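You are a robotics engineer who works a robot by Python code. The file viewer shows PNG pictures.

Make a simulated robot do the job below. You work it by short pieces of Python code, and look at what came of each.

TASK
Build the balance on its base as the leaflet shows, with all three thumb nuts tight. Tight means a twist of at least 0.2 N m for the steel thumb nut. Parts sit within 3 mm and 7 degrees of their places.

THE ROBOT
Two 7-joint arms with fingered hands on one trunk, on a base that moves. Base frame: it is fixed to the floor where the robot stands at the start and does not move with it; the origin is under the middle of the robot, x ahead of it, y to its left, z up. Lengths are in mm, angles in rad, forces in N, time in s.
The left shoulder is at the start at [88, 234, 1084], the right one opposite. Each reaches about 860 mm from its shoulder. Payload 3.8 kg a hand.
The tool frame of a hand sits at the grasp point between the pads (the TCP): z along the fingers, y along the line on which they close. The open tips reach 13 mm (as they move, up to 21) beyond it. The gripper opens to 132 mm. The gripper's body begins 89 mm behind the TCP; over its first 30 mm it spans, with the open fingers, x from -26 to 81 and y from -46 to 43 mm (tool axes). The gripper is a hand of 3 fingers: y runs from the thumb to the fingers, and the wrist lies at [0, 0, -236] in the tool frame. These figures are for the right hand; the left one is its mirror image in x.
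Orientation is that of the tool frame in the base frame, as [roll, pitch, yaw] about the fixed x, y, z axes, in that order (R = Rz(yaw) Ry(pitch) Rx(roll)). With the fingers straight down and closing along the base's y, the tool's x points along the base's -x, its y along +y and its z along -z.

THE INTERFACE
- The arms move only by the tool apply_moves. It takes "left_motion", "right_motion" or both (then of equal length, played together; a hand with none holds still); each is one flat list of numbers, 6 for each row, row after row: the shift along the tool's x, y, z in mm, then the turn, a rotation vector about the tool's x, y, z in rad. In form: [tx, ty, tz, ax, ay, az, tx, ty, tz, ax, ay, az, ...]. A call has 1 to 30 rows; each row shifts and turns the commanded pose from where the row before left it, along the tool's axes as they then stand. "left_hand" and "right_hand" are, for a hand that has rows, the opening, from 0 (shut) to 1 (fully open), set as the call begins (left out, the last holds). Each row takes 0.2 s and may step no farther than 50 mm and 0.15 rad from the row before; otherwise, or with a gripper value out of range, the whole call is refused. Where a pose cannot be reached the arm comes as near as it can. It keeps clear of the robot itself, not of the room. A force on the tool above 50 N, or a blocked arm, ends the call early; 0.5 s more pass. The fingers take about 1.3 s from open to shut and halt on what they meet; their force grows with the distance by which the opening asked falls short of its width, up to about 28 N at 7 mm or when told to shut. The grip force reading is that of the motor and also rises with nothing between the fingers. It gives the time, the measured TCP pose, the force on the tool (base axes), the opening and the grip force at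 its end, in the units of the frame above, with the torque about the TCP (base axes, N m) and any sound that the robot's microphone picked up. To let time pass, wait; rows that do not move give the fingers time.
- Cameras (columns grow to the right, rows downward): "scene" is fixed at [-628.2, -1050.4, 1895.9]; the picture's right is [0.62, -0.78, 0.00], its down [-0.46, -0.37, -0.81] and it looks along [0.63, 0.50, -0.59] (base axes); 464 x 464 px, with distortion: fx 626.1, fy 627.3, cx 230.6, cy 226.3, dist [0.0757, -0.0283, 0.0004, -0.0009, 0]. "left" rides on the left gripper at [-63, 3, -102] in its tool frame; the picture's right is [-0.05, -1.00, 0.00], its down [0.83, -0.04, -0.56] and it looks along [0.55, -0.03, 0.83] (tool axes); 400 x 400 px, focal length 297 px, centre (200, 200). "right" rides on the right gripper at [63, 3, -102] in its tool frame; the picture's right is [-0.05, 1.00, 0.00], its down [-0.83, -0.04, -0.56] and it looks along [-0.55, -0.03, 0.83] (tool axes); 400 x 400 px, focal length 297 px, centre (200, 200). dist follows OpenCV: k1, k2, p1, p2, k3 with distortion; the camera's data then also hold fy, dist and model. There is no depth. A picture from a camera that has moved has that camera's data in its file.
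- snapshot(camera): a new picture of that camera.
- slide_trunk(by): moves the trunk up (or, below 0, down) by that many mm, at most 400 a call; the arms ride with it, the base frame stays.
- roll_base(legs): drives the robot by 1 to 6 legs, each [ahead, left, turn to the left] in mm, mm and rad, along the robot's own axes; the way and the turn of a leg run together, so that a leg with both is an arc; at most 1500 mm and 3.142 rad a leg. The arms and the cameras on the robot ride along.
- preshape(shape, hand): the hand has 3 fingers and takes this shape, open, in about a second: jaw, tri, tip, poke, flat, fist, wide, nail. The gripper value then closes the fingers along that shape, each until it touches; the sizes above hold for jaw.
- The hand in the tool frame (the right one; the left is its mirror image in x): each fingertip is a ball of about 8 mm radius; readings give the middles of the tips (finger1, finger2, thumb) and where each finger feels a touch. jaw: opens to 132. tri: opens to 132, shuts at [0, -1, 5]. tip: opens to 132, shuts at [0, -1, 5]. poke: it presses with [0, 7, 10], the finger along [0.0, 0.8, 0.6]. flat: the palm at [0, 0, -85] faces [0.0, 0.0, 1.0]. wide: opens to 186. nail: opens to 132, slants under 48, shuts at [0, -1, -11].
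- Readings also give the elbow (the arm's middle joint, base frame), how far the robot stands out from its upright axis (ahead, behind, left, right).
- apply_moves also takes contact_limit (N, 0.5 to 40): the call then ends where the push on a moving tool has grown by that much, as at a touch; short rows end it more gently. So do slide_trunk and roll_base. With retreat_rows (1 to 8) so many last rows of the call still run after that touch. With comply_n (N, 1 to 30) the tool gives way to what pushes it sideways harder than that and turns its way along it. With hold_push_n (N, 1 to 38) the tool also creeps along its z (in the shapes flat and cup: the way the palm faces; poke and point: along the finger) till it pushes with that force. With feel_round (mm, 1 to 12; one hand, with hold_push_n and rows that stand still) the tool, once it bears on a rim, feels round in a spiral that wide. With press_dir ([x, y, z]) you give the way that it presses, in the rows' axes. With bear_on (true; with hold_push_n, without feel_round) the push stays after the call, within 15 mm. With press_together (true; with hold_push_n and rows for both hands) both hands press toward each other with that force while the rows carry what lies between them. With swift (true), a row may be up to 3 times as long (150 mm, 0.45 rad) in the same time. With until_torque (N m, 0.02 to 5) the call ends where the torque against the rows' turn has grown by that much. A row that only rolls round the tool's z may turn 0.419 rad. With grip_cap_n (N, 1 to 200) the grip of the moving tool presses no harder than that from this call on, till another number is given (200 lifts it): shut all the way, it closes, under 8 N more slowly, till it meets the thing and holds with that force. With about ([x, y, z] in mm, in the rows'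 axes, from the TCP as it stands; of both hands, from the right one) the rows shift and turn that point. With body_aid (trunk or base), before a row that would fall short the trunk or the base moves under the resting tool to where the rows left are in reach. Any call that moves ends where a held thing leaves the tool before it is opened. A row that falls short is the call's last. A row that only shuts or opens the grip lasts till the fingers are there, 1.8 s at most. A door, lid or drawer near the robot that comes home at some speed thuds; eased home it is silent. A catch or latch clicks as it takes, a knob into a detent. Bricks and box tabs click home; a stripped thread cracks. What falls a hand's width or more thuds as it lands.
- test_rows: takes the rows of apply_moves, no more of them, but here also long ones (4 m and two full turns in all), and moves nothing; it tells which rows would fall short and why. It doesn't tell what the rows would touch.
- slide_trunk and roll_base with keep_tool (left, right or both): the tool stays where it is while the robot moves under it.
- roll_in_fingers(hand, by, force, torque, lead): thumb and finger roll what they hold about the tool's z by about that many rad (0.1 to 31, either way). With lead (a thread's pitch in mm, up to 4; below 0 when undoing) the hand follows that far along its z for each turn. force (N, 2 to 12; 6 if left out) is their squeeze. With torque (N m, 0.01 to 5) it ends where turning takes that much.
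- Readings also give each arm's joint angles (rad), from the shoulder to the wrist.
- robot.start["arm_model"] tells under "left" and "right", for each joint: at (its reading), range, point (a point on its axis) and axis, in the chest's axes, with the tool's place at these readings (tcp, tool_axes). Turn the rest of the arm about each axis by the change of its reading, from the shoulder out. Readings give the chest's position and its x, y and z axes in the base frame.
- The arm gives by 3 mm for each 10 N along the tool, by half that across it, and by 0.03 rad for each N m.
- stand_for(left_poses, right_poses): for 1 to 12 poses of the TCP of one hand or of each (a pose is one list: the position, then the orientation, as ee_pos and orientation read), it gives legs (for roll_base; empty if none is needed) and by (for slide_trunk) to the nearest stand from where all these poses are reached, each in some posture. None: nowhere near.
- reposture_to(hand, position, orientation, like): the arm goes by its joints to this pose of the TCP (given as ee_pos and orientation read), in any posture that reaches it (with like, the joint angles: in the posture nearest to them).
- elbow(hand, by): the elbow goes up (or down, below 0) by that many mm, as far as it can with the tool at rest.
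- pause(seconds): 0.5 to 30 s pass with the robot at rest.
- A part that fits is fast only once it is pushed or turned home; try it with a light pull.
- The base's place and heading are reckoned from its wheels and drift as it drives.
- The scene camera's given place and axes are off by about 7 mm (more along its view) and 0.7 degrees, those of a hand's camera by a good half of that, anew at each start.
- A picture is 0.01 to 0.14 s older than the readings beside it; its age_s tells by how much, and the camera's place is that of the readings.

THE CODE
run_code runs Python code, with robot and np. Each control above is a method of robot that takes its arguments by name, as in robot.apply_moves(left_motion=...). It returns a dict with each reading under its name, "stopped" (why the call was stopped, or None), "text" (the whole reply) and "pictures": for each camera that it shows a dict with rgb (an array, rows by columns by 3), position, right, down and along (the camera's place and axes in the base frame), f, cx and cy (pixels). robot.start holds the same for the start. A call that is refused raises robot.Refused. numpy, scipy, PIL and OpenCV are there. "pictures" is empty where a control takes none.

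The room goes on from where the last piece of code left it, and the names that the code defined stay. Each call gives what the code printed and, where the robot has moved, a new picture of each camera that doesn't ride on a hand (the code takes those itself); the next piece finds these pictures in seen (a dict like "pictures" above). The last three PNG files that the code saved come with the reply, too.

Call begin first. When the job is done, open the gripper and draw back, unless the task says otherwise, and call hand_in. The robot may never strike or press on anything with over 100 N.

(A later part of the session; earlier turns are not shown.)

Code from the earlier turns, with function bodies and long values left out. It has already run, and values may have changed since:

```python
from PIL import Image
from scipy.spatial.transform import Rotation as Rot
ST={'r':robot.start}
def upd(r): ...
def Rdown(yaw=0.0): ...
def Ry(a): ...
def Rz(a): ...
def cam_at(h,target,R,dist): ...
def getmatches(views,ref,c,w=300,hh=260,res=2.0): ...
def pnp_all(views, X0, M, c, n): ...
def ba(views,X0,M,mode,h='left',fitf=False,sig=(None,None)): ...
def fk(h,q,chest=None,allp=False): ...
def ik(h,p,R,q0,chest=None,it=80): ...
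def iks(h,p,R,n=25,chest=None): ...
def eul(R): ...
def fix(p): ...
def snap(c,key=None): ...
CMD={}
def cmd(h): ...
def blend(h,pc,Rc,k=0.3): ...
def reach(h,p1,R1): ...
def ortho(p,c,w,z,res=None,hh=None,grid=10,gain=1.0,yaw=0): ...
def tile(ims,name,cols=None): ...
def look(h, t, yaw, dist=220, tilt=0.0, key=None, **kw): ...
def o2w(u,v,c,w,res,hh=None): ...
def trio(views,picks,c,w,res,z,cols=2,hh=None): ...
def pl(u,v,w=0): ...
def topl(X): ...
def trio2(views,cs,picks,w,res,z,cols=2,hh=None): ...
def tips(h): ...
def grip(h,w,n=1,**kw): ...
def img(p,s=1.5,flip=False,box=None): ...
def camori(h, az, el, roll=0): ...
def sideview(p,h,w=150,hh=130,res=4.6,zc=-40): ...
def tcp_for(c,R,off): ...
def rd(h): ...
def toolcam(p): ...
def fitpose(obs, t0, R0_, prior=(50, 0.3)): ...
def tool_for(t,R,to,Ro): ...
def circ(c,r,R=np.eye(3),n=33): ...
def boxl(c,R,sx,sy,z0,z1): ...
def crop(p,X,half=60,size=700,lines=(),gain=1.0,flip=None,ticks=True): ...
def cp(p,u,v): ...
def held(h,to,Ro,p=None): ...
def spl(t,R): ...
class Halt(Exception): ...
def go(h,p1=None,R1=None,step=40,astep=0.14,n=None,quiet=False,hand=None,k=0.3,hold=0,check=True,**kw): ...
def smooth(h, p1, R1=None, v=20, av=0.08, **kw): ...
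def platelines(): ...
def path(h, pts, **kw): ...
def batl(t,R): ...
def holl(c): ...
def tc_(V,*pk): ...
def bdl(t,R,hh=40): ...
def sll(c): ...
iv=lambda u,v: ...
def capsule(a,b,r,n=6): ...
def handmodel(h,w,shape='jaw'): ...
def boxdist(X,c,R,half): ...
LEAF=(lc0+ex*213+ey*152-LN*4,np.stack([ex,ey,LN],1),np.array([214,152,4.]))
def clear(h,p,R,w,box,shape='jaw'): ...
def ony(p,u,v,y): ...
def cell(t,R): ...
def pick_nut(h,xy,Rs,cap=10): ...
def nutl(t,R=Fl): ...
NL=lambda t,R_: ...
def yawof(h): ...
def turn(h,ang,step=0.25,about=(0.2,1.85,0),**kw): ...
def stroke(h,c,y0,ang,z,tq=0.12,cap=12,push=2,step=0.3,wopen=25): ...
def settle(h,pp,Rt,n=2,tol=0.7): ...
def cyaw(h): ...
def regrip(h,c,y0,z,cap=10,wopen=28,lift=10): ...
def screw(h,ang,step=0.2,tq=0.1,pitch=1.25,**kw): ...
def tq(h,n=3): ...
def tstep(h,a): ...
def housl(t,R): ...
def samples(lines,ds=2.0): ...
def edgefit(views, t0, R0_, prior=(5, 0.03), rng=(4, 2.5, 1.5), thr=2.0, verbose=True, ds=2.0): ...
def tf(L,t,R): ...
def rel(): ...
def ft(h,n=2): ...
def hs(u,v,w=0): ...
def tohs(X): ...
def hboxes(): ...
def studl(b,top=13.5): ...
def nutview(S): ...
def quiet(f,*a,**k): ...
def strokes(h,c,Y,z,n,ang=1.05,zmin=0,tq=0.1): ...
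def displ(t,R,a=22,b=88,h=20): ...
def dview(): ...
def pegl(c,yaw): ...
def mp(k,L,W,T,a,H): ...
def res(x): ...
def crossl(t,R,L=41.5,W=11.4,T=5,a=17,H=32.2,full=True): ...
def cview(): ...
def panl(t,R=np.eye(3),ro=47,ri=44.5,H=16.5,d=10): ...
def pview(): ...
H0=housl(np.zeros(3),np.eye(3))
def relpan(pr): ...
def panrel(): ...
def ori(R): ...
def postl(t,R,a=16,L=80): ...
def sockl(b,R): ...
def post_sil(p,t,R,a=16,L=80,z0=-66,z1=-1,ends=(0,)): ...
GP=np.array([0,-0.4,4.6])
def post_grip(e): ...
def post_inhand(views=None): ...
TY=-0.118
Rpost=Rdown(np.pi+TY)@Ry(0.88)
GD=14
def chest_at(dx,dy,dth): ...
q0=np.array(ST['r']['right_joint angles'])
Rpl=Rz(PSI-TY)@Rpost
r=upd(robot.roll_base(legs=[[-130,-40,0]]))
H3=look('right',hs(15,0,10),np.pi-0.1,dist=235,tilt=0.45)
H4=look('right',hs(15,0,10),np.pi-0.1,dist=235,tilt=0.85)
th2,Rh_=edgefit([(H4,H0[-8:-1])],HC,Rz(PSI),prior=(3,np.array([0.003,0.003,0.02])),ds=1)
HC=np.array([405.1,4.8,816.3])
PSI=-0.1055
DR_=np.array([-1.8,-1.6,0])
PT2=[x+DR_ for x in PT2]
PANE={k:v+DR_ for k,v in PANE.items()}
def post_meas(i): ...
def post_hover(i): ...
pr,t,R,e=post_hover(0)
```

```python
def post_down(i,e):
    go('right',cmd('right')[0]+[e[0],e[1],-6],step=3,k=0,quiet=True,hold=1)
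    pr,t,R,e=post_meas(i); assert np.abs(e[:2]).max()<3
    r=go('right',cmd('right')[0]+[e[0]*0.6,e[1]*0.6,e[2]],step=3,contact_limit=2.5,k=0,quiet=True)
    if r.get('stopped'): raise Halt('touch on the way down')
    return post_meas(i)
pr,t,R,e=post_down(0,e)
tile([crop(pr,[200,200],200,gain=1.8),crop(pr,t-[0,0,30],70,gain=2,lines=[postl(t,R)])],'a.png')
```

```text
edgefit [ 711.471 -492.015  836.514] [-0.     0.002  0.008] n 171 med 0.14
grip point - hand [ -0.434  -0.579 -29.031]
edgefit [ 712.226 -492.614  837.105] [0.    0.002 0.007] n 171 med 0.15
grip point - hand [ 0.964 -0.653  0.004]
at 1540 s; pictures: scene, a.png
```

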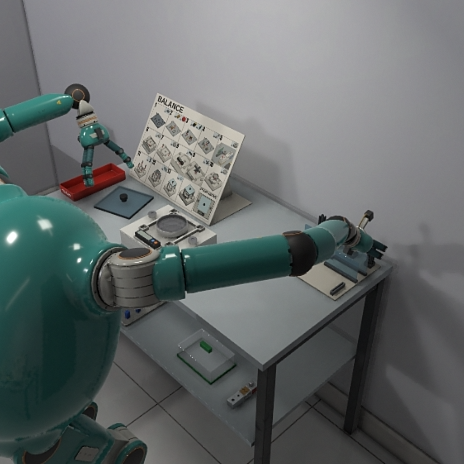

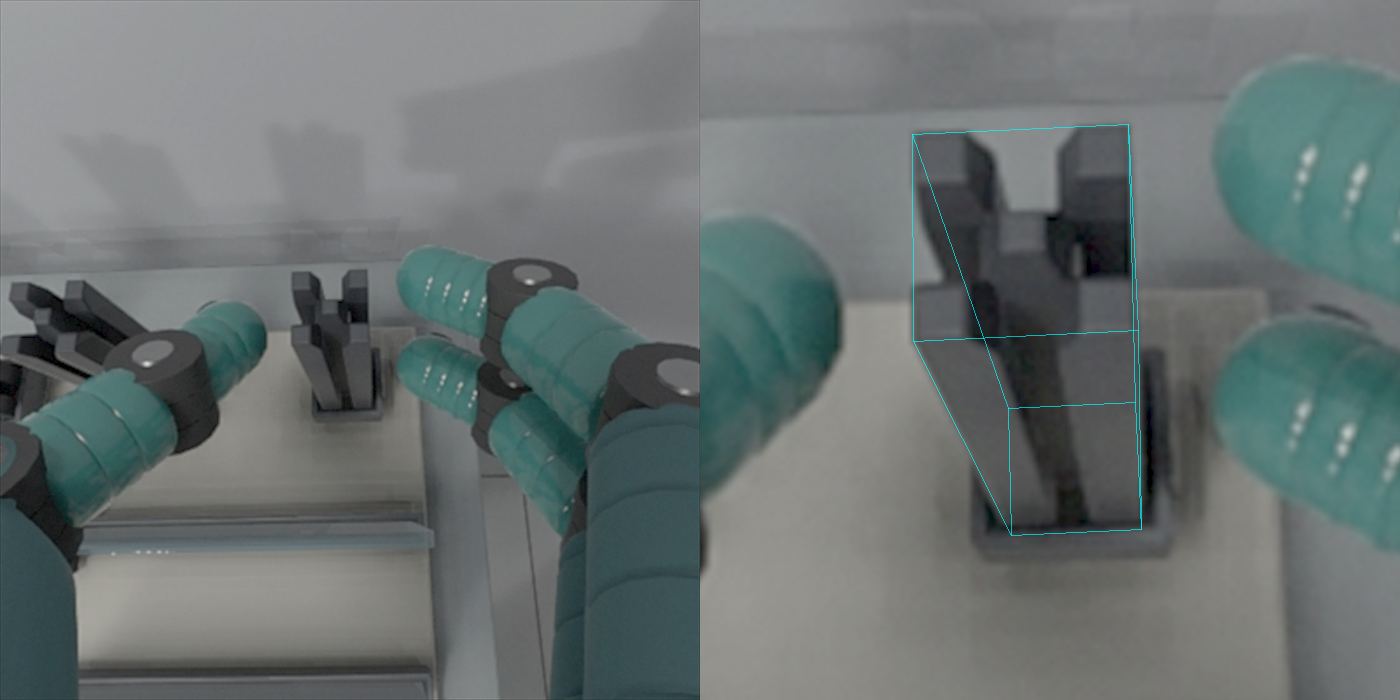

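```python
def post_grip(e):
    go('right',cmd('right')[0]+[e[0],e[1],0],k=0,quiet=True,hold=1)
    grip('right',0,n=4,grip_cap_n=4); rd('right')
    grip('right',0,n=2,grip_cap_n=8); rd('right')
    r=go('right',cmd('right')[0]+[0,0,16],step=2,contact_limit=4,k=0,quiet=True); rd('right')
    if r.get('stopped'): raise Halt('stuck')
    grip('right',0,n=2,grip_cap_n=14); rd('right')
def post_inhand():
    pr=snap('right'); t0,R0h=pr['tcpf']; Rn=R0h@Rpost.T@Rz(TY); t=t0+R0h@GP+Rn@[0,0,GD]
    t,R=edgefit([(pr,post_sil(pr,t,Rn,z0=-79,ends=(0,-80)))],t,Rn,prior=(np.array([1.5,1.5,1.0]),0.05),ds=1,rng=(5,2.5,1.5))
    return pr,t,R,R0h.T@(t-t0),R0h.T@R
post_grip(e)
pr,t,R,to,Ro=post_inhand(); print(to)
tile([crop(pr,[200,200],200,gain=1.8),crop(pr,t-[0,0,30],70,gain=2,lines=[postl(t,R)])],'a.png')
```

```text
tips [[12.0, 12.9, 5.5], [-12.3, 12.2, 6.8], [-0.3, -15.8, 4.0]] touch [[11.3, 6.2, 5.1], [-10.7, 5.4, 5.7], [-0.3, -10.6, 4.0]] w 11.8 gf 4.1 F [0.7, 0.4, 0.9] T [-0.01, -0.03, -0.03] pos [708.9, -492.4, 825.7]
tips [[12.0, 11.8, 4.9], [-12.3, 12.2, 6.8], [0.2, -16.5, 4.3]] touch [[11.8, 5.7, 4.3], [-11.1, 5.3, 5.9], [0.2, -9.2, 3.6]] w 11.9 gf 8.2 F [0.5, -0.4, 0.2] T [0.0, 0.02, -0.03] pos [708.9, -492.6, 825.6]
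tips [[12.0, 11.8, 4.9], [-12.3, 12.2, 6.8], [0.2, -16.5, 4.3]] touch [[10.8, 6.0, 4.9], [-11.4, 6.0, 5.8], [-0.1, -10.2, 3.4]] w 11.3 gf 7.7 F [-0.2, 0.2, -0.1] T [0.0, -0.03, -0.03] pos [709.1, -493.2, 841.6]
tips [[12.0, 11.8, 4.9], [-12.3, 12.0, 5.3], [-0.4, -16.1, 2.7]] touch [[11.3, 7.5, 4.6], [-11.0, 6.2, 5.4], [-0.5, -9.5, 4.5]] w 11.5 gf 14.0 F [0.6, -0.1, -1.0] T [0.0, -0.05, 0.0] pos [709.1, -493.4, 841.5]
edgefit [ 711.217 -492.452  853.273] [ 0.012 -0.004 -0.005] n 196 med 0.12
[10.216 -1.402 -5.477]
at 1546 s; pictures: scene, a.png
```

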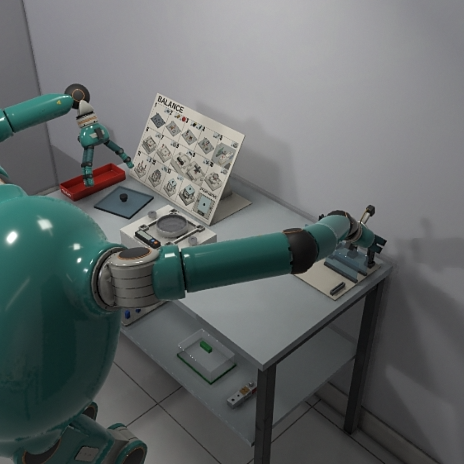

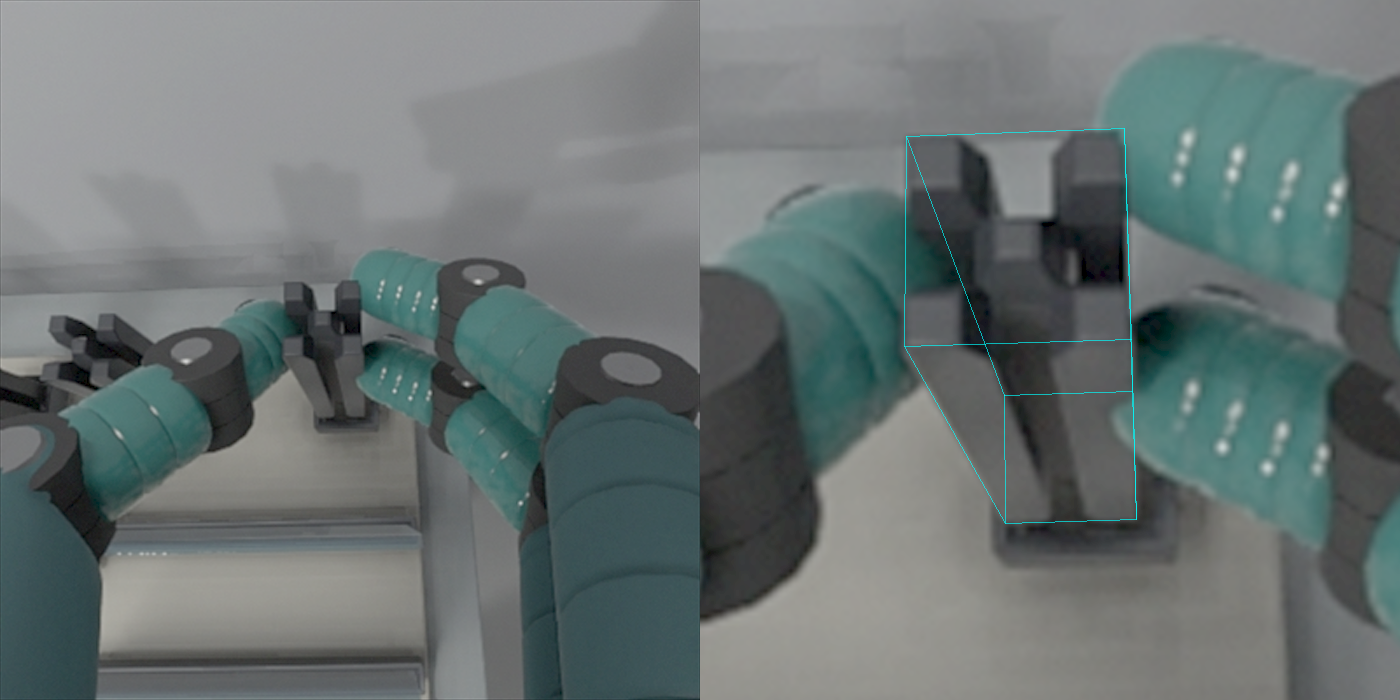

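```python
def left_watch(X,dist=250,el=0.35):
    Rl=camori('left',-np.pi/2+PSI,el); pl_=cam_at('left',X,Rl,dist); c=clear('left',pl_,Rl,132,LEAF)[0]
    print('left to',pl_,'leaflet',c); assert c>15
    smooth('left',pl_,Rl,v=25)
def post_carry(su,sv):
    global SK
    SK=hs(15+58*su,58*sv,0)
    p=cmd('right')[0]; smooth('right',[p[0],p[1],935],v=15)
    smooth('right',[560,-230,950],v=25)
    pt,Rt=tool_for(SK+[0,0,80+50],Rz(PSI),to,Ro)
    smooth('right',pt+[0,0,10],Rt,v=25)
    pt,Rt=tool_for(SK+[0,0,80+9.5+8],Rz(PSI),to,Ro)
    smooth('right',pt,Rt,v=10)
post_carry(1,1)
left_watch(SK+[0,0,30])
def post_view(save=True):
    pL=snap('left'); pr=snap('right'); t,R=held('right',to,Ro,pr)
    L=[housl(HC,Rz(PSI))[-8:-1],postl(t,R)]
    print('foot - socket',Rz(-PSI)@(t+R@[0,0,-80]-SK),Rot.from_matrix(Rz(-PSI)@R).as_rotvec())
    tile([crop(pr,SK+[0,0,10],80,lines=L,gain=1.5),crop(pL,SK+[0,0,45],75,lines=L,gain=1.4)],'a.png',2)
    return pr,pL
pr,pL=post_view()
```

```text
right pos [708.1, -491.7, 934.7] ori [3.139, -0.883, -0.117] F [0.0, -0.3, -0.4] T [0.02, 0.01, 0.02] w 11.9 gf 14.5
right pos [558.6, -229.9, 950.8] ori [-3.141, -0.88, -0.117] F [0.4, 0.2, -0.3] T [-0.02, -0.01, 0.02] w 11.9 gf 13.6
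right pos [482.2, 54.3, 945.0] ori [3.12, -0.877, -0.083] F [0.1, 0.7, -0.4] T [-0.01, 0.01, -0.02] w 10.8 gf 13.6
right pos [482.0, 53.7, 902.3] ori [3.119, -0.88, -0.087] F [0.4, 0.3, 0.1] T [-0.01, 0.01, 0.01] w 10.2 gf 13.6
left to [492.893 178.154 886.966] leaflet 74.7
left pos [493.2, 178.1, 886.7] ori [-3.14, -0.632, -1.678] F [-0.7, -0.9, 0.2] T [-0.01, -0.05, 0.02] w 131.2 gf 0.0
foot - socket [ 1.24   0.106 17.223] [-0.002 -0.002 -0.002]
at 1560 s; pictures: scene, a.png
```

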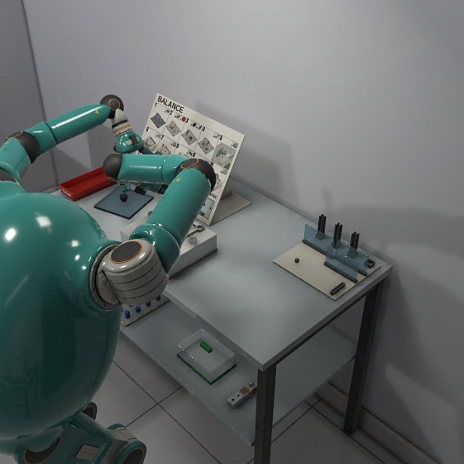

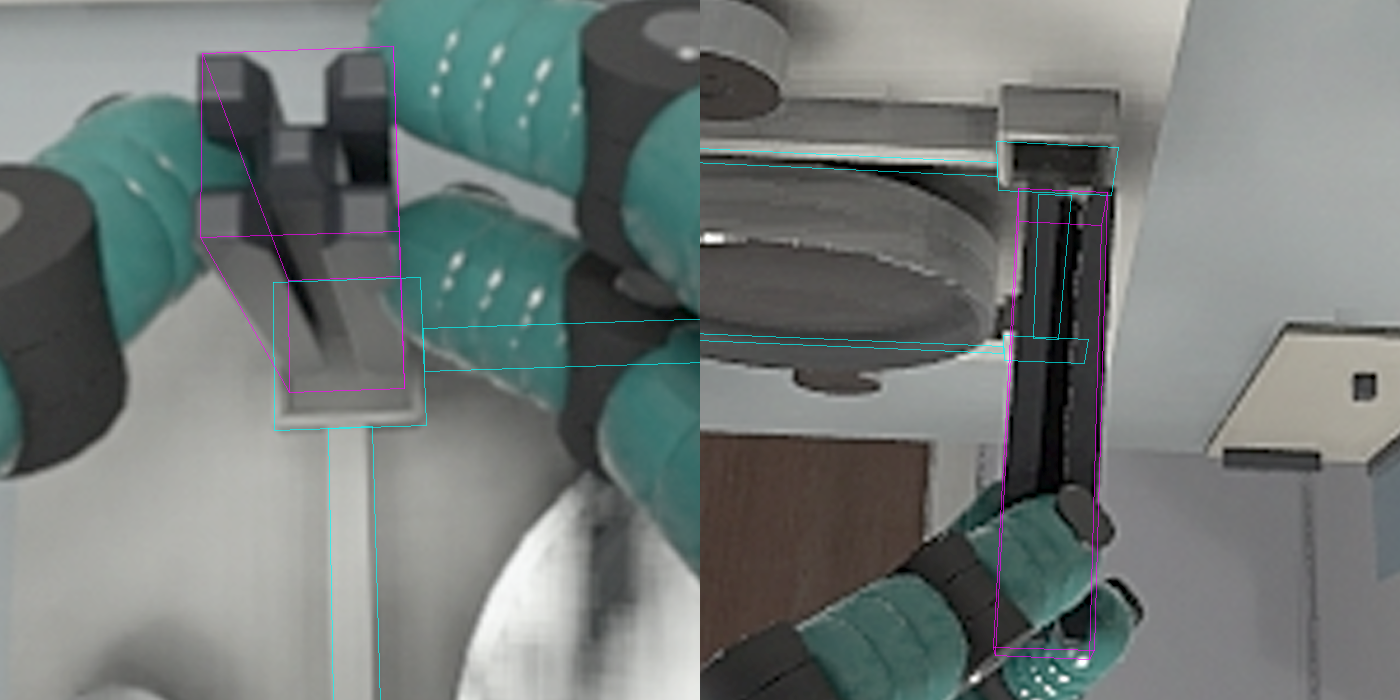

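```python
def sock_sil(p,SK):
    # near-side outline of the socket as seen from the camera, in the socket's frame
    c=Rz(-PSI)@(p['position']-SK); h=11; H=9.6
    if abs(c[1])>abs(c[0]):
        s=np.sign(c[1]); q=[[-h,s*h],[h,s*h]]
    else:
        s=np.sign(c[0]); q=[[s*h,-h],[s*h,h]]
    a,b=np.array(q,float)
    L=[np.array([[*a,0.5],[*a,H-0.5]]),np.array([[*b,0.5],[*b,H-0.5]]),np.array([[*(a*0.9+b*0.1),H],[*(a*0.7+b*0.3),H]]),np.array([[*(b*0.9+a*0.1),H],[*(b*0.7+a*0.3),H]])]
    return L
def post_rel():
    pL=snap('left'); pr=snap('right'); t,R=held('right',to,Ro,pr); Rs_=Rz(PSI)
    ts,_=edgefit([(pL,sock_sil(pL,SK)*2)],SK,Rs_,prior=(np.array([2,0.3,1.5]),0.001),ds=0.7,verbose=False)
    Lp=[l for l in post_sil(pL,t,R,z0=-76,z1=-36,ends=())]
    tl,Rl_=edgefit([(pL,Lp)],t,R,prior=(np.array([2,0.3,0.3]),np.array([0.001,0.03,0.001])),ds=1,verbose=False)
    fl=Rs_.T@(tl+Rl_@[0,0,-80]-ts)
    su,sv=np.round(tohs(SK)[:2]-[15,0])/58
    rails=[np.array([[su*-12,s*3.2,10],[su*-60,s*3.2,10]]) for s in (-1,1)] if su>0 else []
    Ls=[np.array([[-11,-11,9.6],[-11,11,9.6]]),np.array([[-11,-11,9.6],[-4,-11,9.6]]),np.array([[-11,11,9.6],[-4,11,9.6]])]*3+rails
    tr,_=edgefit([(pr,Ls)],SK,Rs_,prior=(np.array([2,2,0.3]),0.001),ds=0.7,verbose=False)
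    fr=Rs_.T@(t+R@[0,0,-80]-tr)
    print('left: foot-socket u %.1f h %.1f tilt %.3f | right: u %.1f v %.1f'%(fl[0],fl[2],Rot.from_matrix(Rs_.T@Rl_).as_rotvec()[1],fr[0],fr[1]))
    tile([crop(pr,SK+[0,0,10],50,lines=[sockl(tr,Rs_)[:1]+tf(rails,tr,Rs_),postl(t,R)],gain=1.5),crop(pL,SK+[0,0,22],45,lines=[sockl(ts,Rs_),postl(tl,Rl_)],gain=1.4)],'a.png',2)
    return fl,fr
fl,fr=post_rel()
go('right',cmd('right')[0]+Rz(PSI)@[-fl[0],-fr[1],-5],step=2,k=0,hold=1,quiet=True)
fl,fr=post_rel()
```

```text
left: foot-socket u 2.8 h 17.8 tilt -0.032 | right: u -0.9 v -0.4
left: foot-socket u -0.5 h 13.0 tilt -0.031 | right: u -4.2 v 0.2
at 1561 s; pictures: scene, a.png
```

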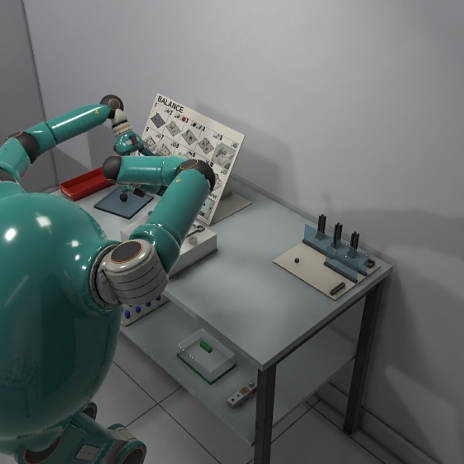

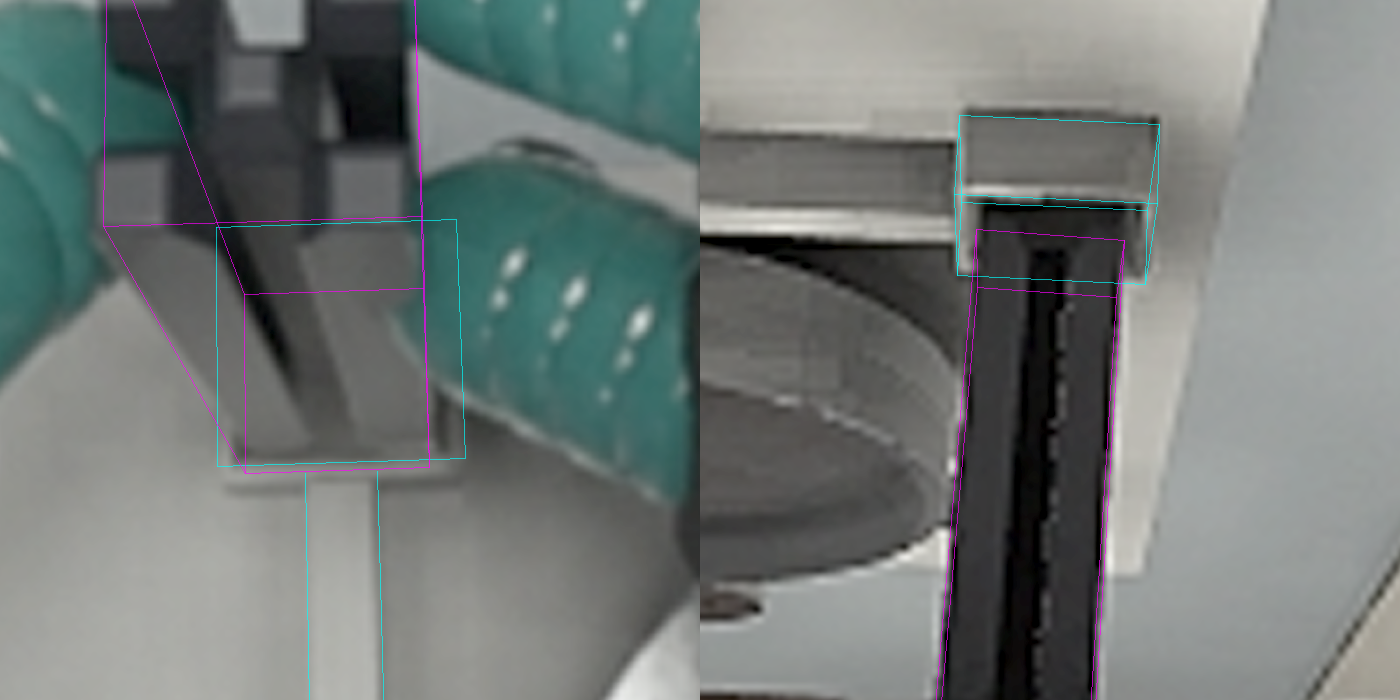

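```python
def rot_about(h,X,rv):
    p0,R0_=cmd(h); Q=Rot.from_rotvec(rv).as_matrix(); return X+Q@(p0-X),Q@R0_
foot=cmd('right')[0]+cmd('right')[1]@(to+Ro@[0,0,-80])
p1,R1=rot_about('right',foot,Rz(PSI)@[0,0.022,0])
go('right',p1+Rz(PSI)@[0.4,-0.3,0],R1,k=0,hold=1,quiet=True,n=2)
fl,fr=post_rel()
r=go('right',cmd('right')[0]+Rz(PSI)@[-fl[0]*0.7,0,0]+[0,0,-15],step=1.5,contact_limit=2.5,k=0); rd('right')
pr,pL=post_view()
```

```text
left: foot-socket u 0.2 h 12.9 tilt -0.005 | right: u -3.4 v -0.6
right pos [482.5, 55.4, 885.3] ori [3.121, -0.855, -0.086] F [0.4, 0.3, 1.3] T [0.02, -0.04, -0.01] w 11.3 gf 14.1
STOPPED: stopped in row 11 (right hand): the force on the tool changed by as much as was asked; the commanded pose now lies on the row's line, as far along as the tool got
['heard: snap']
tips [[12.0, 11.8, 4.9], [-11.9, 11.3, 5.4], [0.2, -14.8, 3.6]] touch [[10.9, 6.9, 4.6], [-11.0, 6.4, 6.4], [-0.6, -9.5, 3.9]] w 11.3 gf 14.1 F [0.4, 0.3, 1.3] T [0.02, -0.04, -0.01] pos [482.5, 55.4, 885.3]
  > heard: snap
  > stopped in row 11 (right hand): the force on the tool changed by as much as was asked; the commanded pose now lies on the row's line, as far along as the tool got
foot - socket [-1.729  1.183  0.321] [-0.001  0.022 -0.   ]
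at 1564 s; pictures: scene, a.png
```

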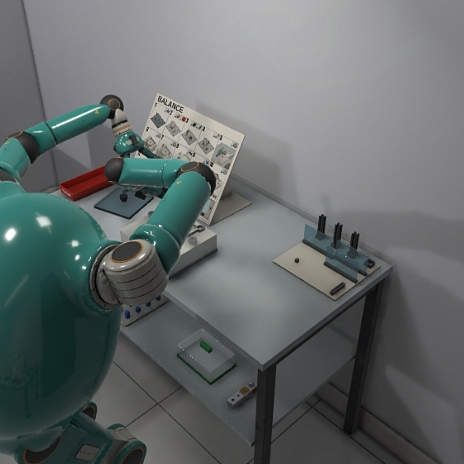

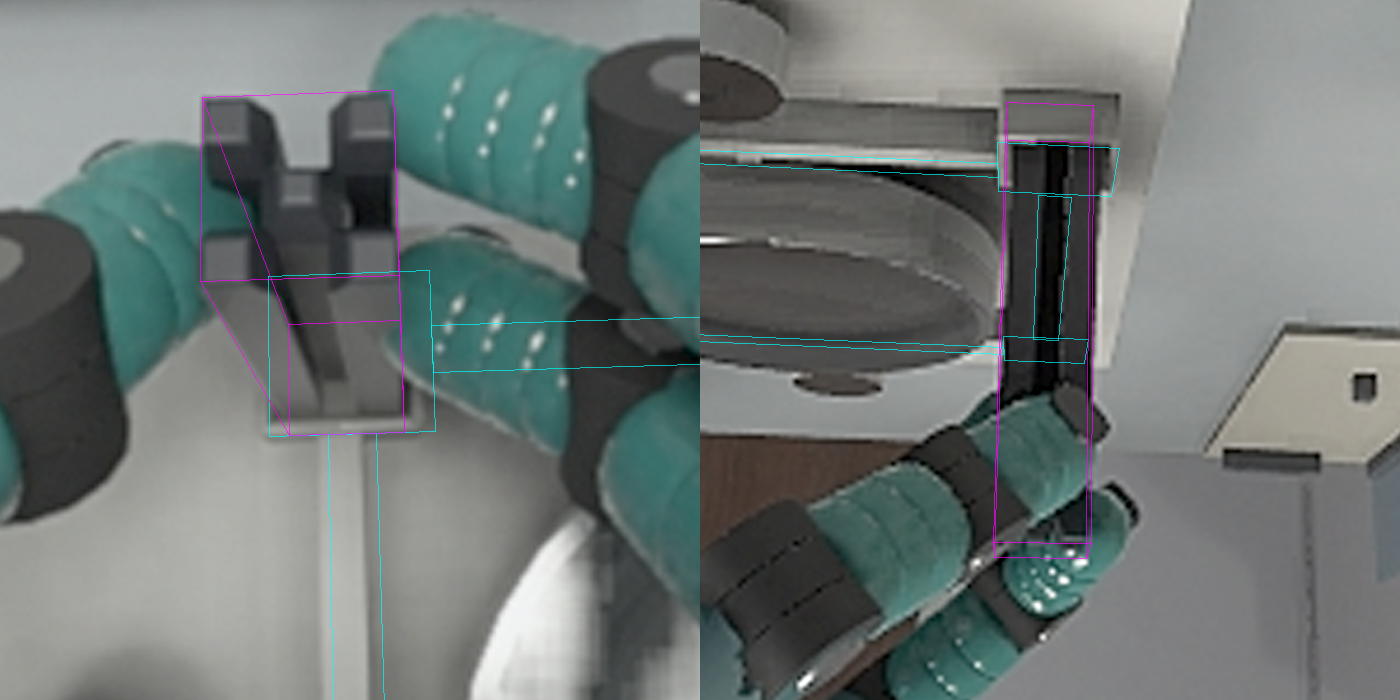

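```python
def post_release(pull=True):
    p0=cmd('right')[0].copy()
    go('right',p0+[0,0,-0.7],k=0,hold=2,quiet=True); ft('right',1)
    if pull:
        go('right',p0+[0,0,1.3],k=0,hold=2,quiet=True,step=1); ft('right',1)
        go('right',p0+[0,0,0.2],k=0,hold=1,quiet=True,step=1)
    grip('right',30,n=2); rd('right')
    go('right',cmd('right')[0]+[0,0,36],step=5,quiet=True)
    smooth('right',cmd('right')[0]+[0,0,25])
    pL=snap('left'); pr=snap('right'); t=SK+[0,0,80]; R=Rz(PSI)
    L=[housl(HC,Rz(PSI))[-8:-1],postl(t,R)]
    tile([crop(pr,SK+[0,0,40],70,lines=L,gain=1.5),crop(pL,SK+[0,0,45],75,lines=L,gain=1.4)],'b.png',2)
post_release()
```

```text
F [ 1.1 -0.1  2.5] T [0.02 0.02 0.  ] pos [482.6, 55.4, 885.1] ori [3.121, -0.855, -0.086]
F [ 0.   0.8 -5.4] T [ 0.    0.03 -0.03] pos [481.8, 54.5, 885.7] ori [3.119, -0.852, -0.083]
tips [[11.4, 22.4, 5.0], [-11.4, 23.2, 5.0], [-0.3, -24.0, 3.8]] touch None w 30.0 gf 0.1 F [-0.6, 0.1, -0.4] T [0.03, 0.02, -0.02] pos [481.4, 53.2, 884.7]
right pos [481.8, 54.0, 947.2] ori [3.12, -0.854, -0.087] F [-0.3, 0.4, -0.1] T [0.0, 0.03, 0.02] w 30.0 gf 0.0
at 1572 s; pictures: scene, b.png
```

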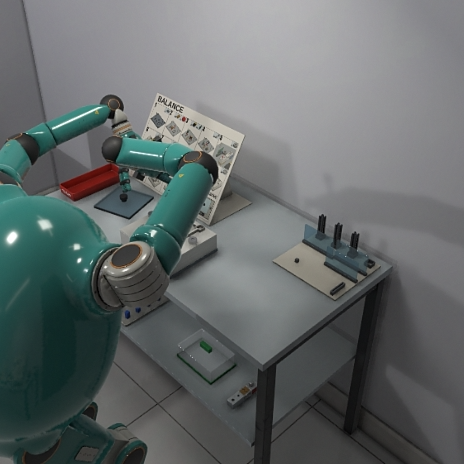

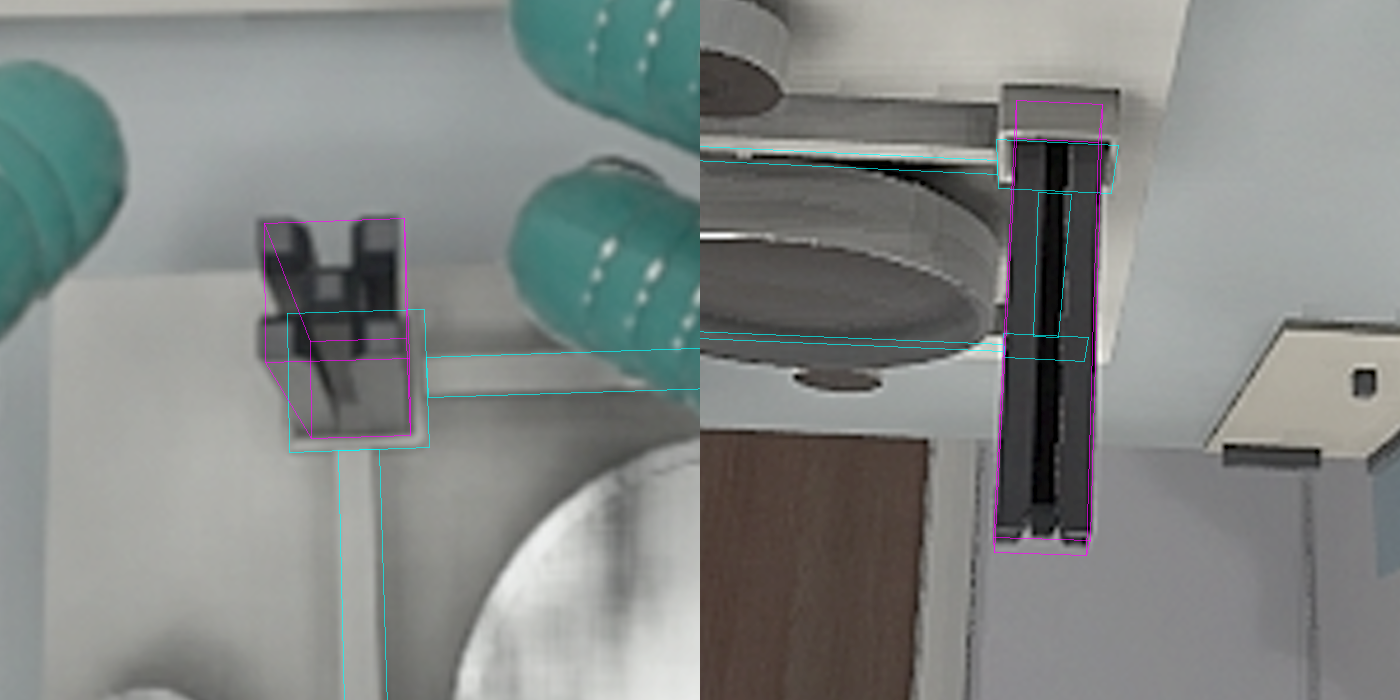

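```python
HC=np.array([405.2,5.4,816.2])
def fetch_post(i):
    global to,Ro
    smooth('right',[560,-230,950],Rpost,v=30)
    pr,t,R,e=post_hover(i)
    pr,t,R,e=post_down(i,e)
    assert np.abs(e).max()<2.5
    post_grip(e)
    pr,t,R,to,Ro=post_inhand(); print(to)
    tile([crop(pr,[200,200],200,gain=1.8),crop(pr,t-[0,0,30],70,gain=2,lines=[postl(t,R)])],'a.png')
fetch_post(1)
```

```text
right pos [559.3, -230.4, 950.6] ori [-3.137, -0.877, -0.121] F [0.1, -0.3, -0.7] T [-0.01, 0.01, -0.01] w 30.0 gf 0.1
right pos [715.2, -433.7, 894.0] ori [3.141, -0.881, -0.114] F [0.2, 0.2, 0.5] T [0.0, 0.0, 0.0] w 29.3 gf 0.1
right pos [714.1, -433.6, 867.7] ori [3.139, -0.881, -0.114] F [0.2, -0.8, 0.4] T [0.0, -0.03, 0.0] w 29.3 gf 0.0
settled [ 0.168 -0.22  -0.231]
edgefit [ 718.978 -432.578  836.164] [ 0.002  0.001 -0.008] n 152 med 0.1
grip point - hand [  0.942   0.386 -35.504]
edgefit [ 719.091 -433.31   836.42 ] [0.001 0.002 0.   ] n 171 med 0.1
grip point - hand [ -0.248  -0.431 -29.138]
edgefit [ 718.832 -432.914  836.756] [-0.     0.002  0.005] n 174 med 0.13
grip point - hand [ 0.665 -0.696  0.801]
tips [[11.6, 15.3, 5.9], [-11.9, 15.1, 5.1], [0.6, -14.1, 4.2]] touch [[10.9, 7.3, 5.2], [-10.9, 8.9, 5.3], [-0.2, -7.6, 4.2]] w 11.9 gf 4.2 F [0.2, 0.1, 0.3] T [-0.02, -0.03, 0.02] pos [715.6, -432.5, 825.2]
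tips [[12.5, 13.6, 5.2], [-11.9, 14.0, 5.5], [0.6, -14.1, 4.2]] touch [[11.0, 8.0, 4.7], [-12.2, 8.1, 4.6], [0.4, -8.5, 4.2]] w 11.0 gf 7.7 F [0.0, 0.9, 0.0] T [0.02, 0.01, -0.02] pos [715.6, -432.5, 825.1]
tips [[12.5, 13.6, 5.2], [-11.9, 14.1, 6.5], [0.6, -14.1, 4.2]] touch [[10.7, 7.8, 4.7], [-12.2, 8.2, 4.5], [-0.4, -7.6, 4.2]] w 10.4 gf 8.1 F [-0.5, 0.3, 0.4] T [0.02, 0.0, 0.01] pos [715.2, -432.6, 840.7]
tips [[12.5, 13.6, 5.2], [-11.3, 13.4, 5.1], [0.6, -14.1, 4.2]] touch [[11.1, 8.0, 4.6], [-12.1, 8.1, 4.7], [-0.4, -8.7, 3.4]] w 11.0 gf 14.0 F [0.2, 0.3, -0.6] T [-0.02, 0.01, 0.02] pos [715.2, -432.6, 840.7]
edgefit [ 718.23  -434.032  853.525] [ 0.022 -0.014  0.036] n 198 med 0.18
[11.433  0.753 -5.469]
at 1590 s; pictures: scene, a.png
```

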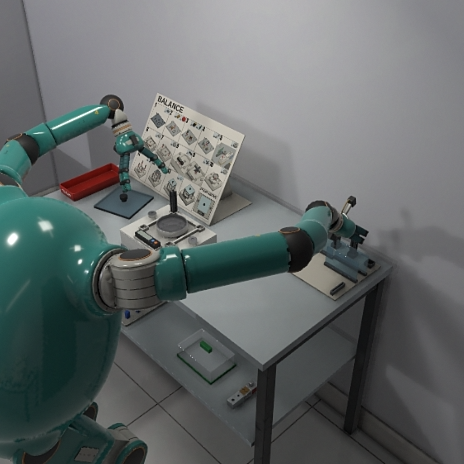

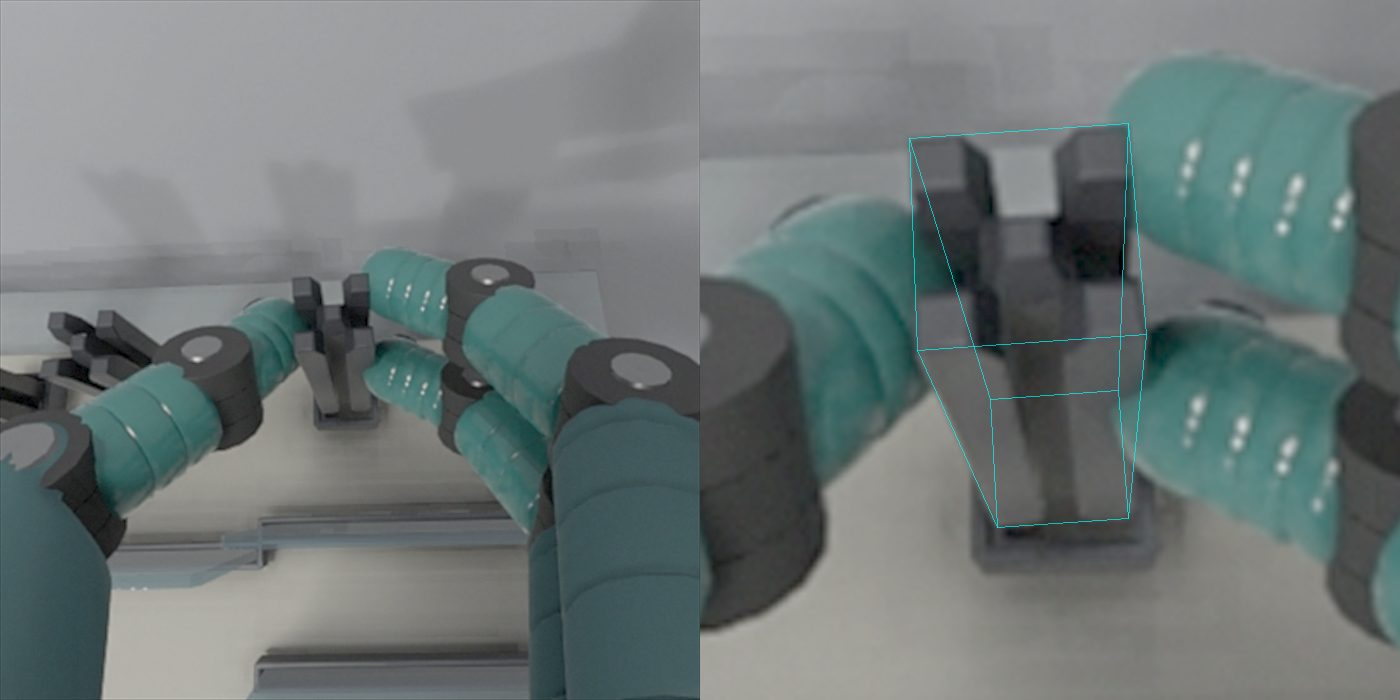

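```python
def left_watch(X,dist=250,el=0.35,daz=0):
    Rl=camori('left',-np.pi/2+PSI+daz,el); pl_=cam_at('left',X,Rl,dist); c=clear('left',pl_,Rl,132,LEAF)[0]
    cp_=min(clear('left',pl_,Rl,132,(hs(15,0,45),Rz(PSI),np.array([70,70,45])))[0],clear('left',pl_,Rl,132,(hs(0,0,-20),Rz(PSI),np.array([93,108,34])))[0])
    print('left to',pl_,'leaflet',c,'balance',cp_); assert c>15 and cp_>15
    smooth('left',pl_,Rl,v=25)
post_carry(1,-1)
left_watch(SK+[0,0,30],dist=335,el=0.33,daz=-0.2)
pr,pL=post_view(); Image.open('a.png').save('b.png')
fl,fr=post_rel()
```

```text
right pos [713.9, -431.0, 934.0] ori [3.139, -0.881, -0.112] F [0.7, -0.5, 0.0] T [-0.03, 0.02, 0.0] w 11.0 gf 13.7
right pos [559.8, -228.0, 949.5] ori [-3.14, -0.875, -0.118] F [0.9, 0.3, 0.6] T [0.0, -0.02, 0.0] w 10.9 gf 14.2
right pos [468.2, -58.4, 945.0] ori [3.111, -0.869, -0.124] F [-0.3, -1.1, -0.3] T [0.0, 0.0, -0.03] w 10.5 gf 13.9
right pos [468.9, -58.2, 902.8] ori [3.112, -0.869, -0.124] F [0.1, 0.2, -0.8] T [0.01, -0.01, 0.03] w 10.5 gf 14.2
left to [527.267 137.262 911.899] leaflet 54.7 balance 67.9
left pos [526.8, 137.7, 910.6] ori [-3.141, -0.649, -1.875] F [0.0, -0.1, 0.4] T [0.0, 0.0, -0.01] w 131.2 gf 0.2
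foot - socket [ 0.281  0.891 18.302] [ 0.005 -0.    -0.003]
left: foot-socket u -0.9 h 17.6 tilt 0.015 | right: u 0.3 v 0.2
at 1602 s; pictures: scene, b.png, a.png
```

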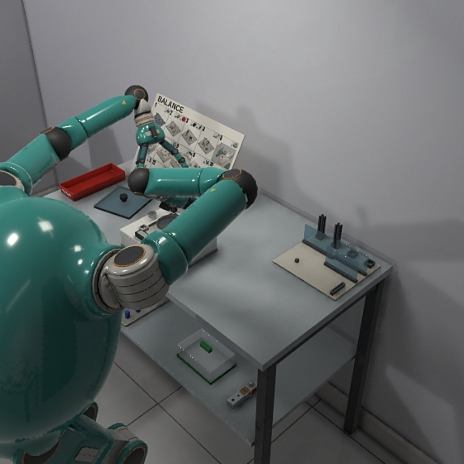

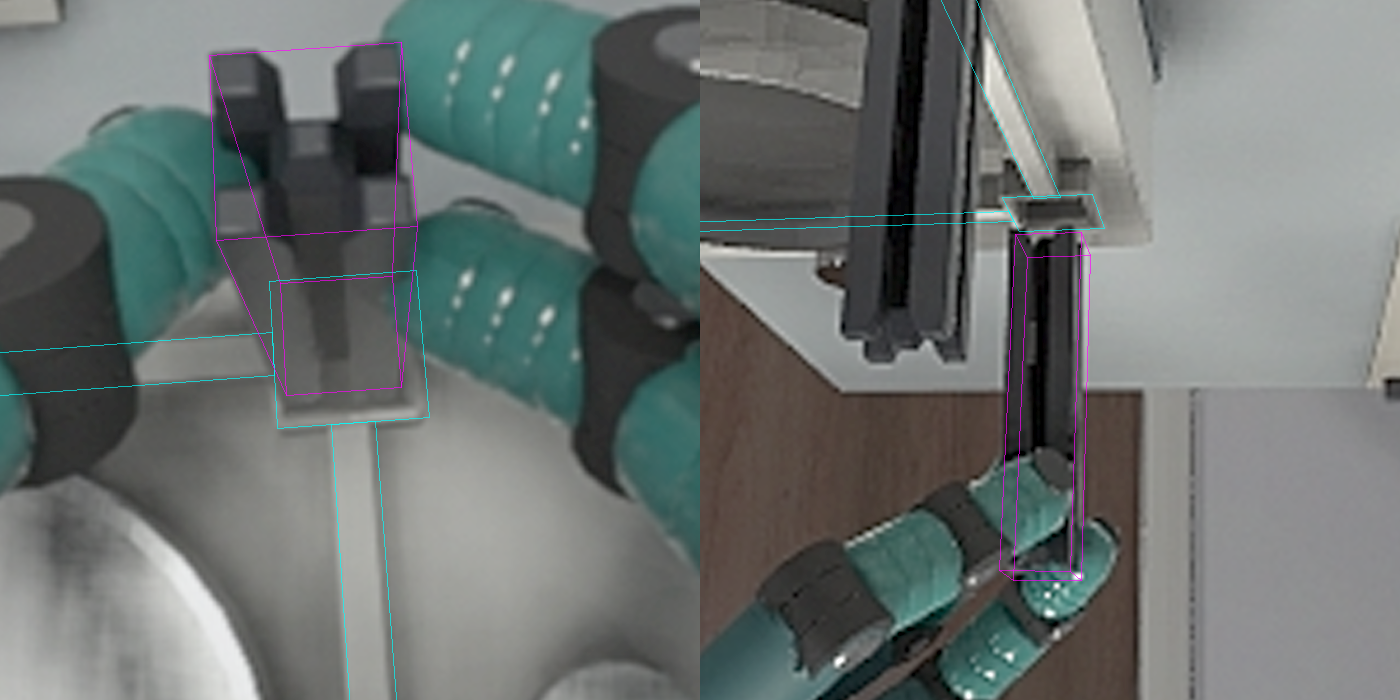

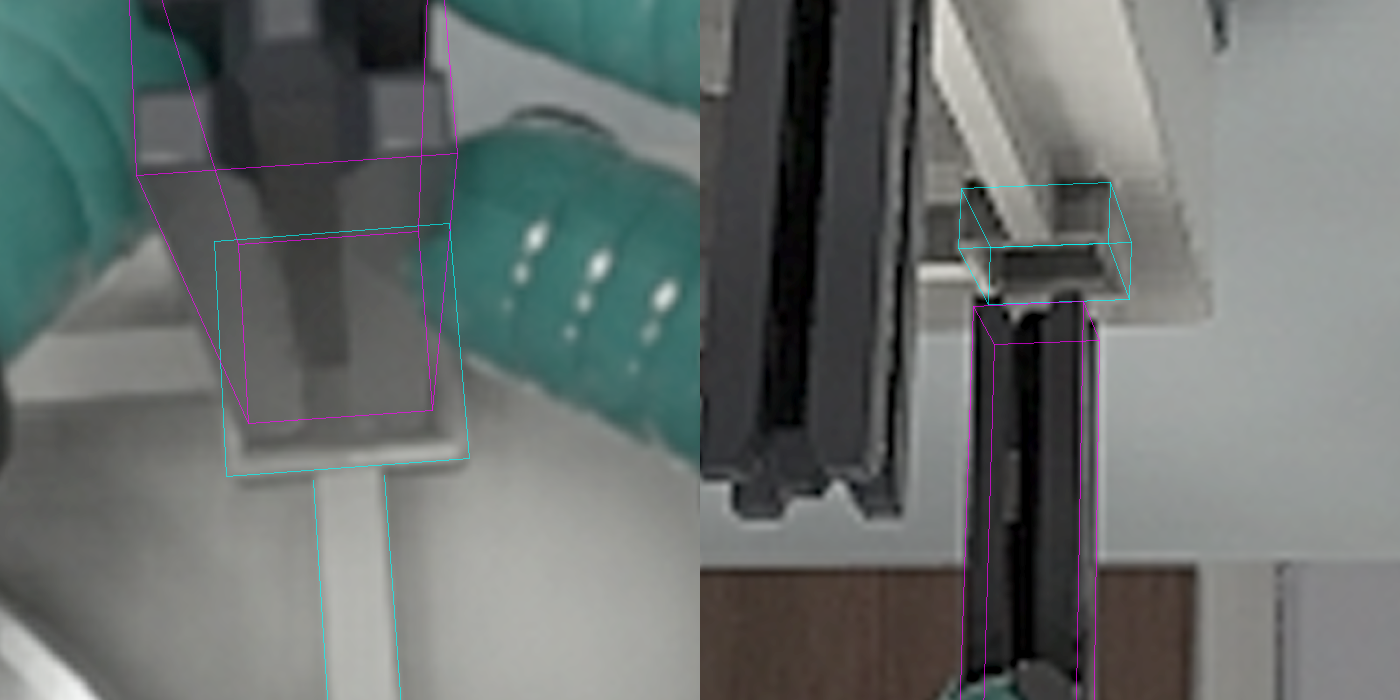

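```python
def post_insert(du,dv,tilt):
    foot=cmd('right')[0]+cmd('right')[1]@(to+Ro@[0,0,-80])
    p1,R1=rot_about('right',foot,Rz(PSI)@[0,-tilt,0])
    go('right',p1+Rz(PSI)@[-du,-dv,-5],R1,k=0,hold=1,quiet=True,n=3)
    fl,fr=post_rel(); assert abs(fl[0])<1.8 and abs(fr[1])<1.8
    go('right',cmd('right')[0]+Rz(PSI)@[-fl[0]*0.7,-fr[1]*0.6,0],k=0,quiet=True)
    r=go('right',cmd('right')[0]+[0,0,-fl[2]-2.5],step=1.5,contact_limit=2.5,k=0); rd('right')
    post_view(); return r
r=post_insert(-0.9,0.4,0.012)
```

```text
left: foot-socket u -0.6 h 11.7 tilt 0.009 | right: u -0.8 v -0.5
right pos [467.9, -58.8, 884.2] ori [3.103, -0.877, -0.115] F [-0.8, -1.2, 1.5] T [0.04, -0.01, 0.01] w 9.2 gf 13.9
STOPPED: stopped in row 10 (right hand): the force on the tool changed by as much as was asked; the commanded pose now lies on the row's line, as far along as the tool got
['heard: snap']
tips [[11.4, 13.1, 4.8], [-11.6, 13.5, 4.6], [0.1, -14.2, 4.8]] touch [[11.8, 8.4, 5.0], [-10.9, 7.2, 4.9], [-0.5, -7.7, 4.5]] w 9.2 gf 13.9 F [-0.8, -1.2, 1.5] T [0.04, -0.01, 0.01] pos [467.9, -58.8, 884.2]
  > heard: snap
  > stopped in row 10 (right hand): the force on the tool changed by as much as was asked; the commanded pose now lies on the row's line, as far along as the tool got
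foot - socket [ 0.328 -0.011  0.586] [ 0.    -0.008 -0.002]
at 1606 s; pictures: scene, a.png
```

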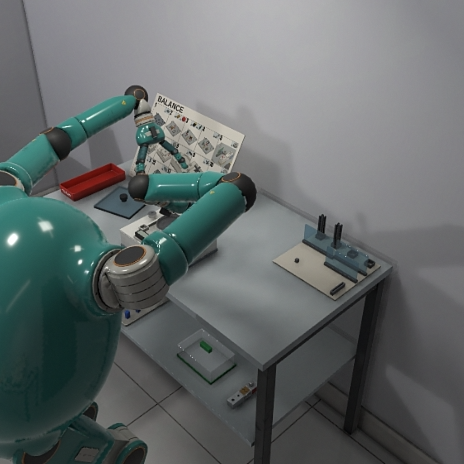

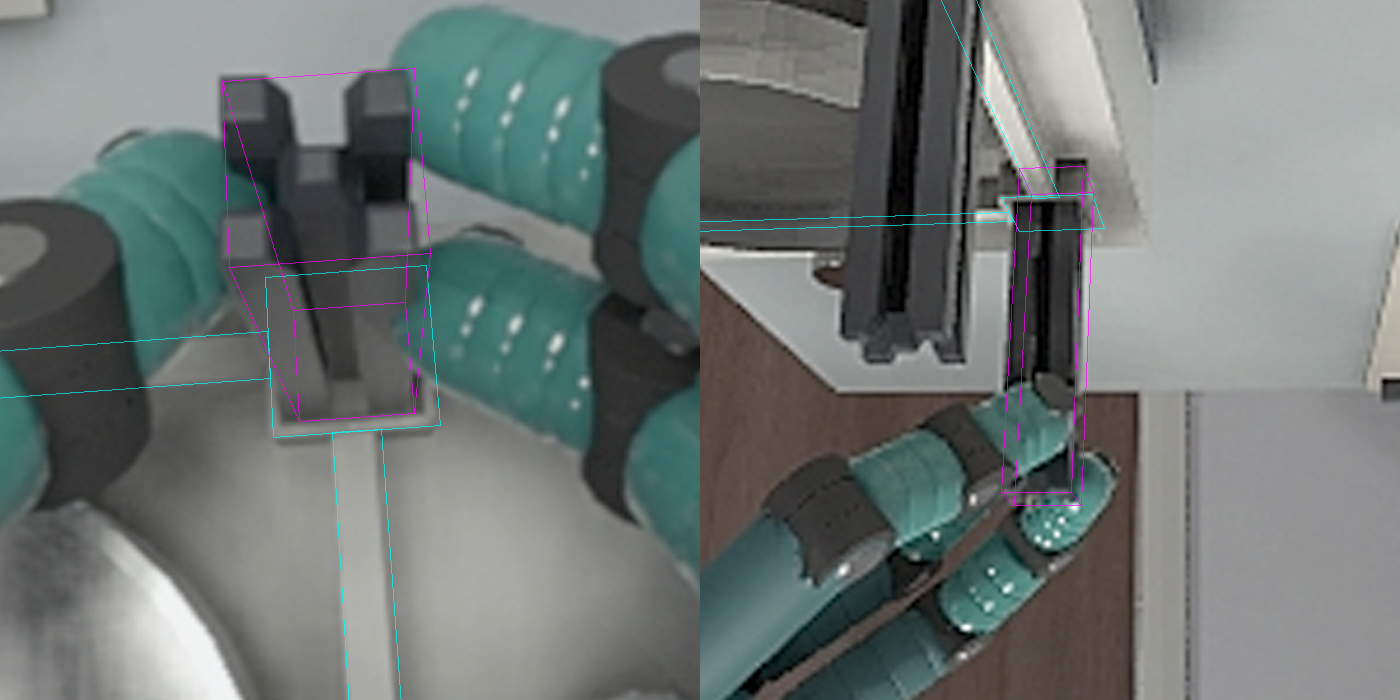

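```python
post_release()
fetch_post(2)
```

```text
F [-2.4 -1.3  1.7] T [ 0.05  0.01 -0.02] pos [468.2, -58.7, 884.0] ori [3.104, -0.875, -0.116]
F [-2.7  1.1 -1.4] T [0.01 0.01 0.04] pos [468.2, -58.8, 884.4] ori [3.102, -0.874, -0.114]
tips [[11.7, 23.2, 6.2], [-11.7, 23.3, 5.1], [0.2, -24.9, 4.1]] touch None w 30.7 gf 0.1 F [-0.4, 0.1, 0.2] T [-0.01, -0.01, 0.01] pos [469.0, -59.4, 885.6]
right pos [469.3, -59.8, 946.4] ori [3.105, -0.877, -0.116] F [0.0, 0.4, -0.5] T [0.0, 0.0, 0.02] w 30.7 gf 0.0
right pos [560.1, -231.1, 950.7] ori [3.133, -0.881, -0.111] F [-0.3, 0.1, -0.1] T [0.0, 0.0, 0.03] w 30.7 gf 0.0
right pos [724.2, -372.3, 896.9] ori [3.141, -0.883, -0.12] F [0.1, -0.3, 0.4] T [0.0, 0.0, -0.03] w 30.1 gf 0.0
right pos [722.2, -372.6, 868.5] ori [-3.141, -0.884, -0.121] F [0.0, 0.2, -0.3] T [-0.01, 0.04, 0.02] w 30.1 gf 0.0
settled [ 0.068  0.28  -0.531]
edgefit [ 726.284 -372.633  836.752] [0.001 0.002 0.01 ] n 171 med 0.18
grip point - hand [  1.048  -0.223 -36.017]
edgefit [ 724.841 -373.26   836.667] [0.001 0.002 0.013] n 171 med 0.16
grip point - hand [  0.134  -0.211 -29.653]
edgefit [ 725.987 -372.781  836.361] [0.001 0.001 0.005] n 171 med 0.16
grip point - hand [-0.856 -0.563  1.236]
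tips [[12.5, 12.9, 6.2], [-12.8, 14.1, 4.6], [-0.3, -15.8, 4.2]] touch [[10.4, 5.8, 5.9], [-12.1, 6.9, 4.9], [0.0, -9.2, 3.6]] w 11.8 gf 4.0 F [0.3, -0.1, 0.5] T [-0.01, 0.0, -0.01] pos [723.0, -372.5, 825.6]
tips [[11.6, 11.9, 4.2], [-12.7, 13.5, 5.5], [-0.3, -15.8, 4.2]] touch [[11.0, 6.9, 5.0], [-11.6, 7.2, 5.3], [1.1, -9.3, 3.8]] w 11.8 gf 8.2 F [0.2, -0.8, 0.9] T [-0.05, 0.01, 0.01] pos [722.9, -372.5, 825.5]
tips [[11.6, 11.9, 4.2], [-12.7, 13.5, 5.5], [-0.3, -15.8, 4.2]] touch [[11.3, 5.8, 5.1], [-11.7, 6.9, 5.4], [-0.1, -9.0, 3.7]] w 11.4 gf 8.1 F [0.0, 0.5, -0.4] T [-0.02, 0.01, -0.02] pos [722.7, -372.3, 841.4]
tips [[11.7, 12.4, 6.3], [-12.7, 13.5, 5.5], [-0.3, -15.5, 4.0]] touch [[11.2, 6.3, 5.4], [-12.0, 6.4, 5.6], [0.6, -8.4, 4.5]] w 10.7 gf 14.1 F [0.4, 0.6, -1.1] T [-0.01, 0.01, -0.01] pos [722.8, -372.3, 841.6]
edgefit [ 726.372 -371.707  852.723] [0.002 0.039 0.049] n 165 med 0.2
[11.863 -1.098 -4.157]
at 1630 s; pictures: scene, b.png, a.png
```

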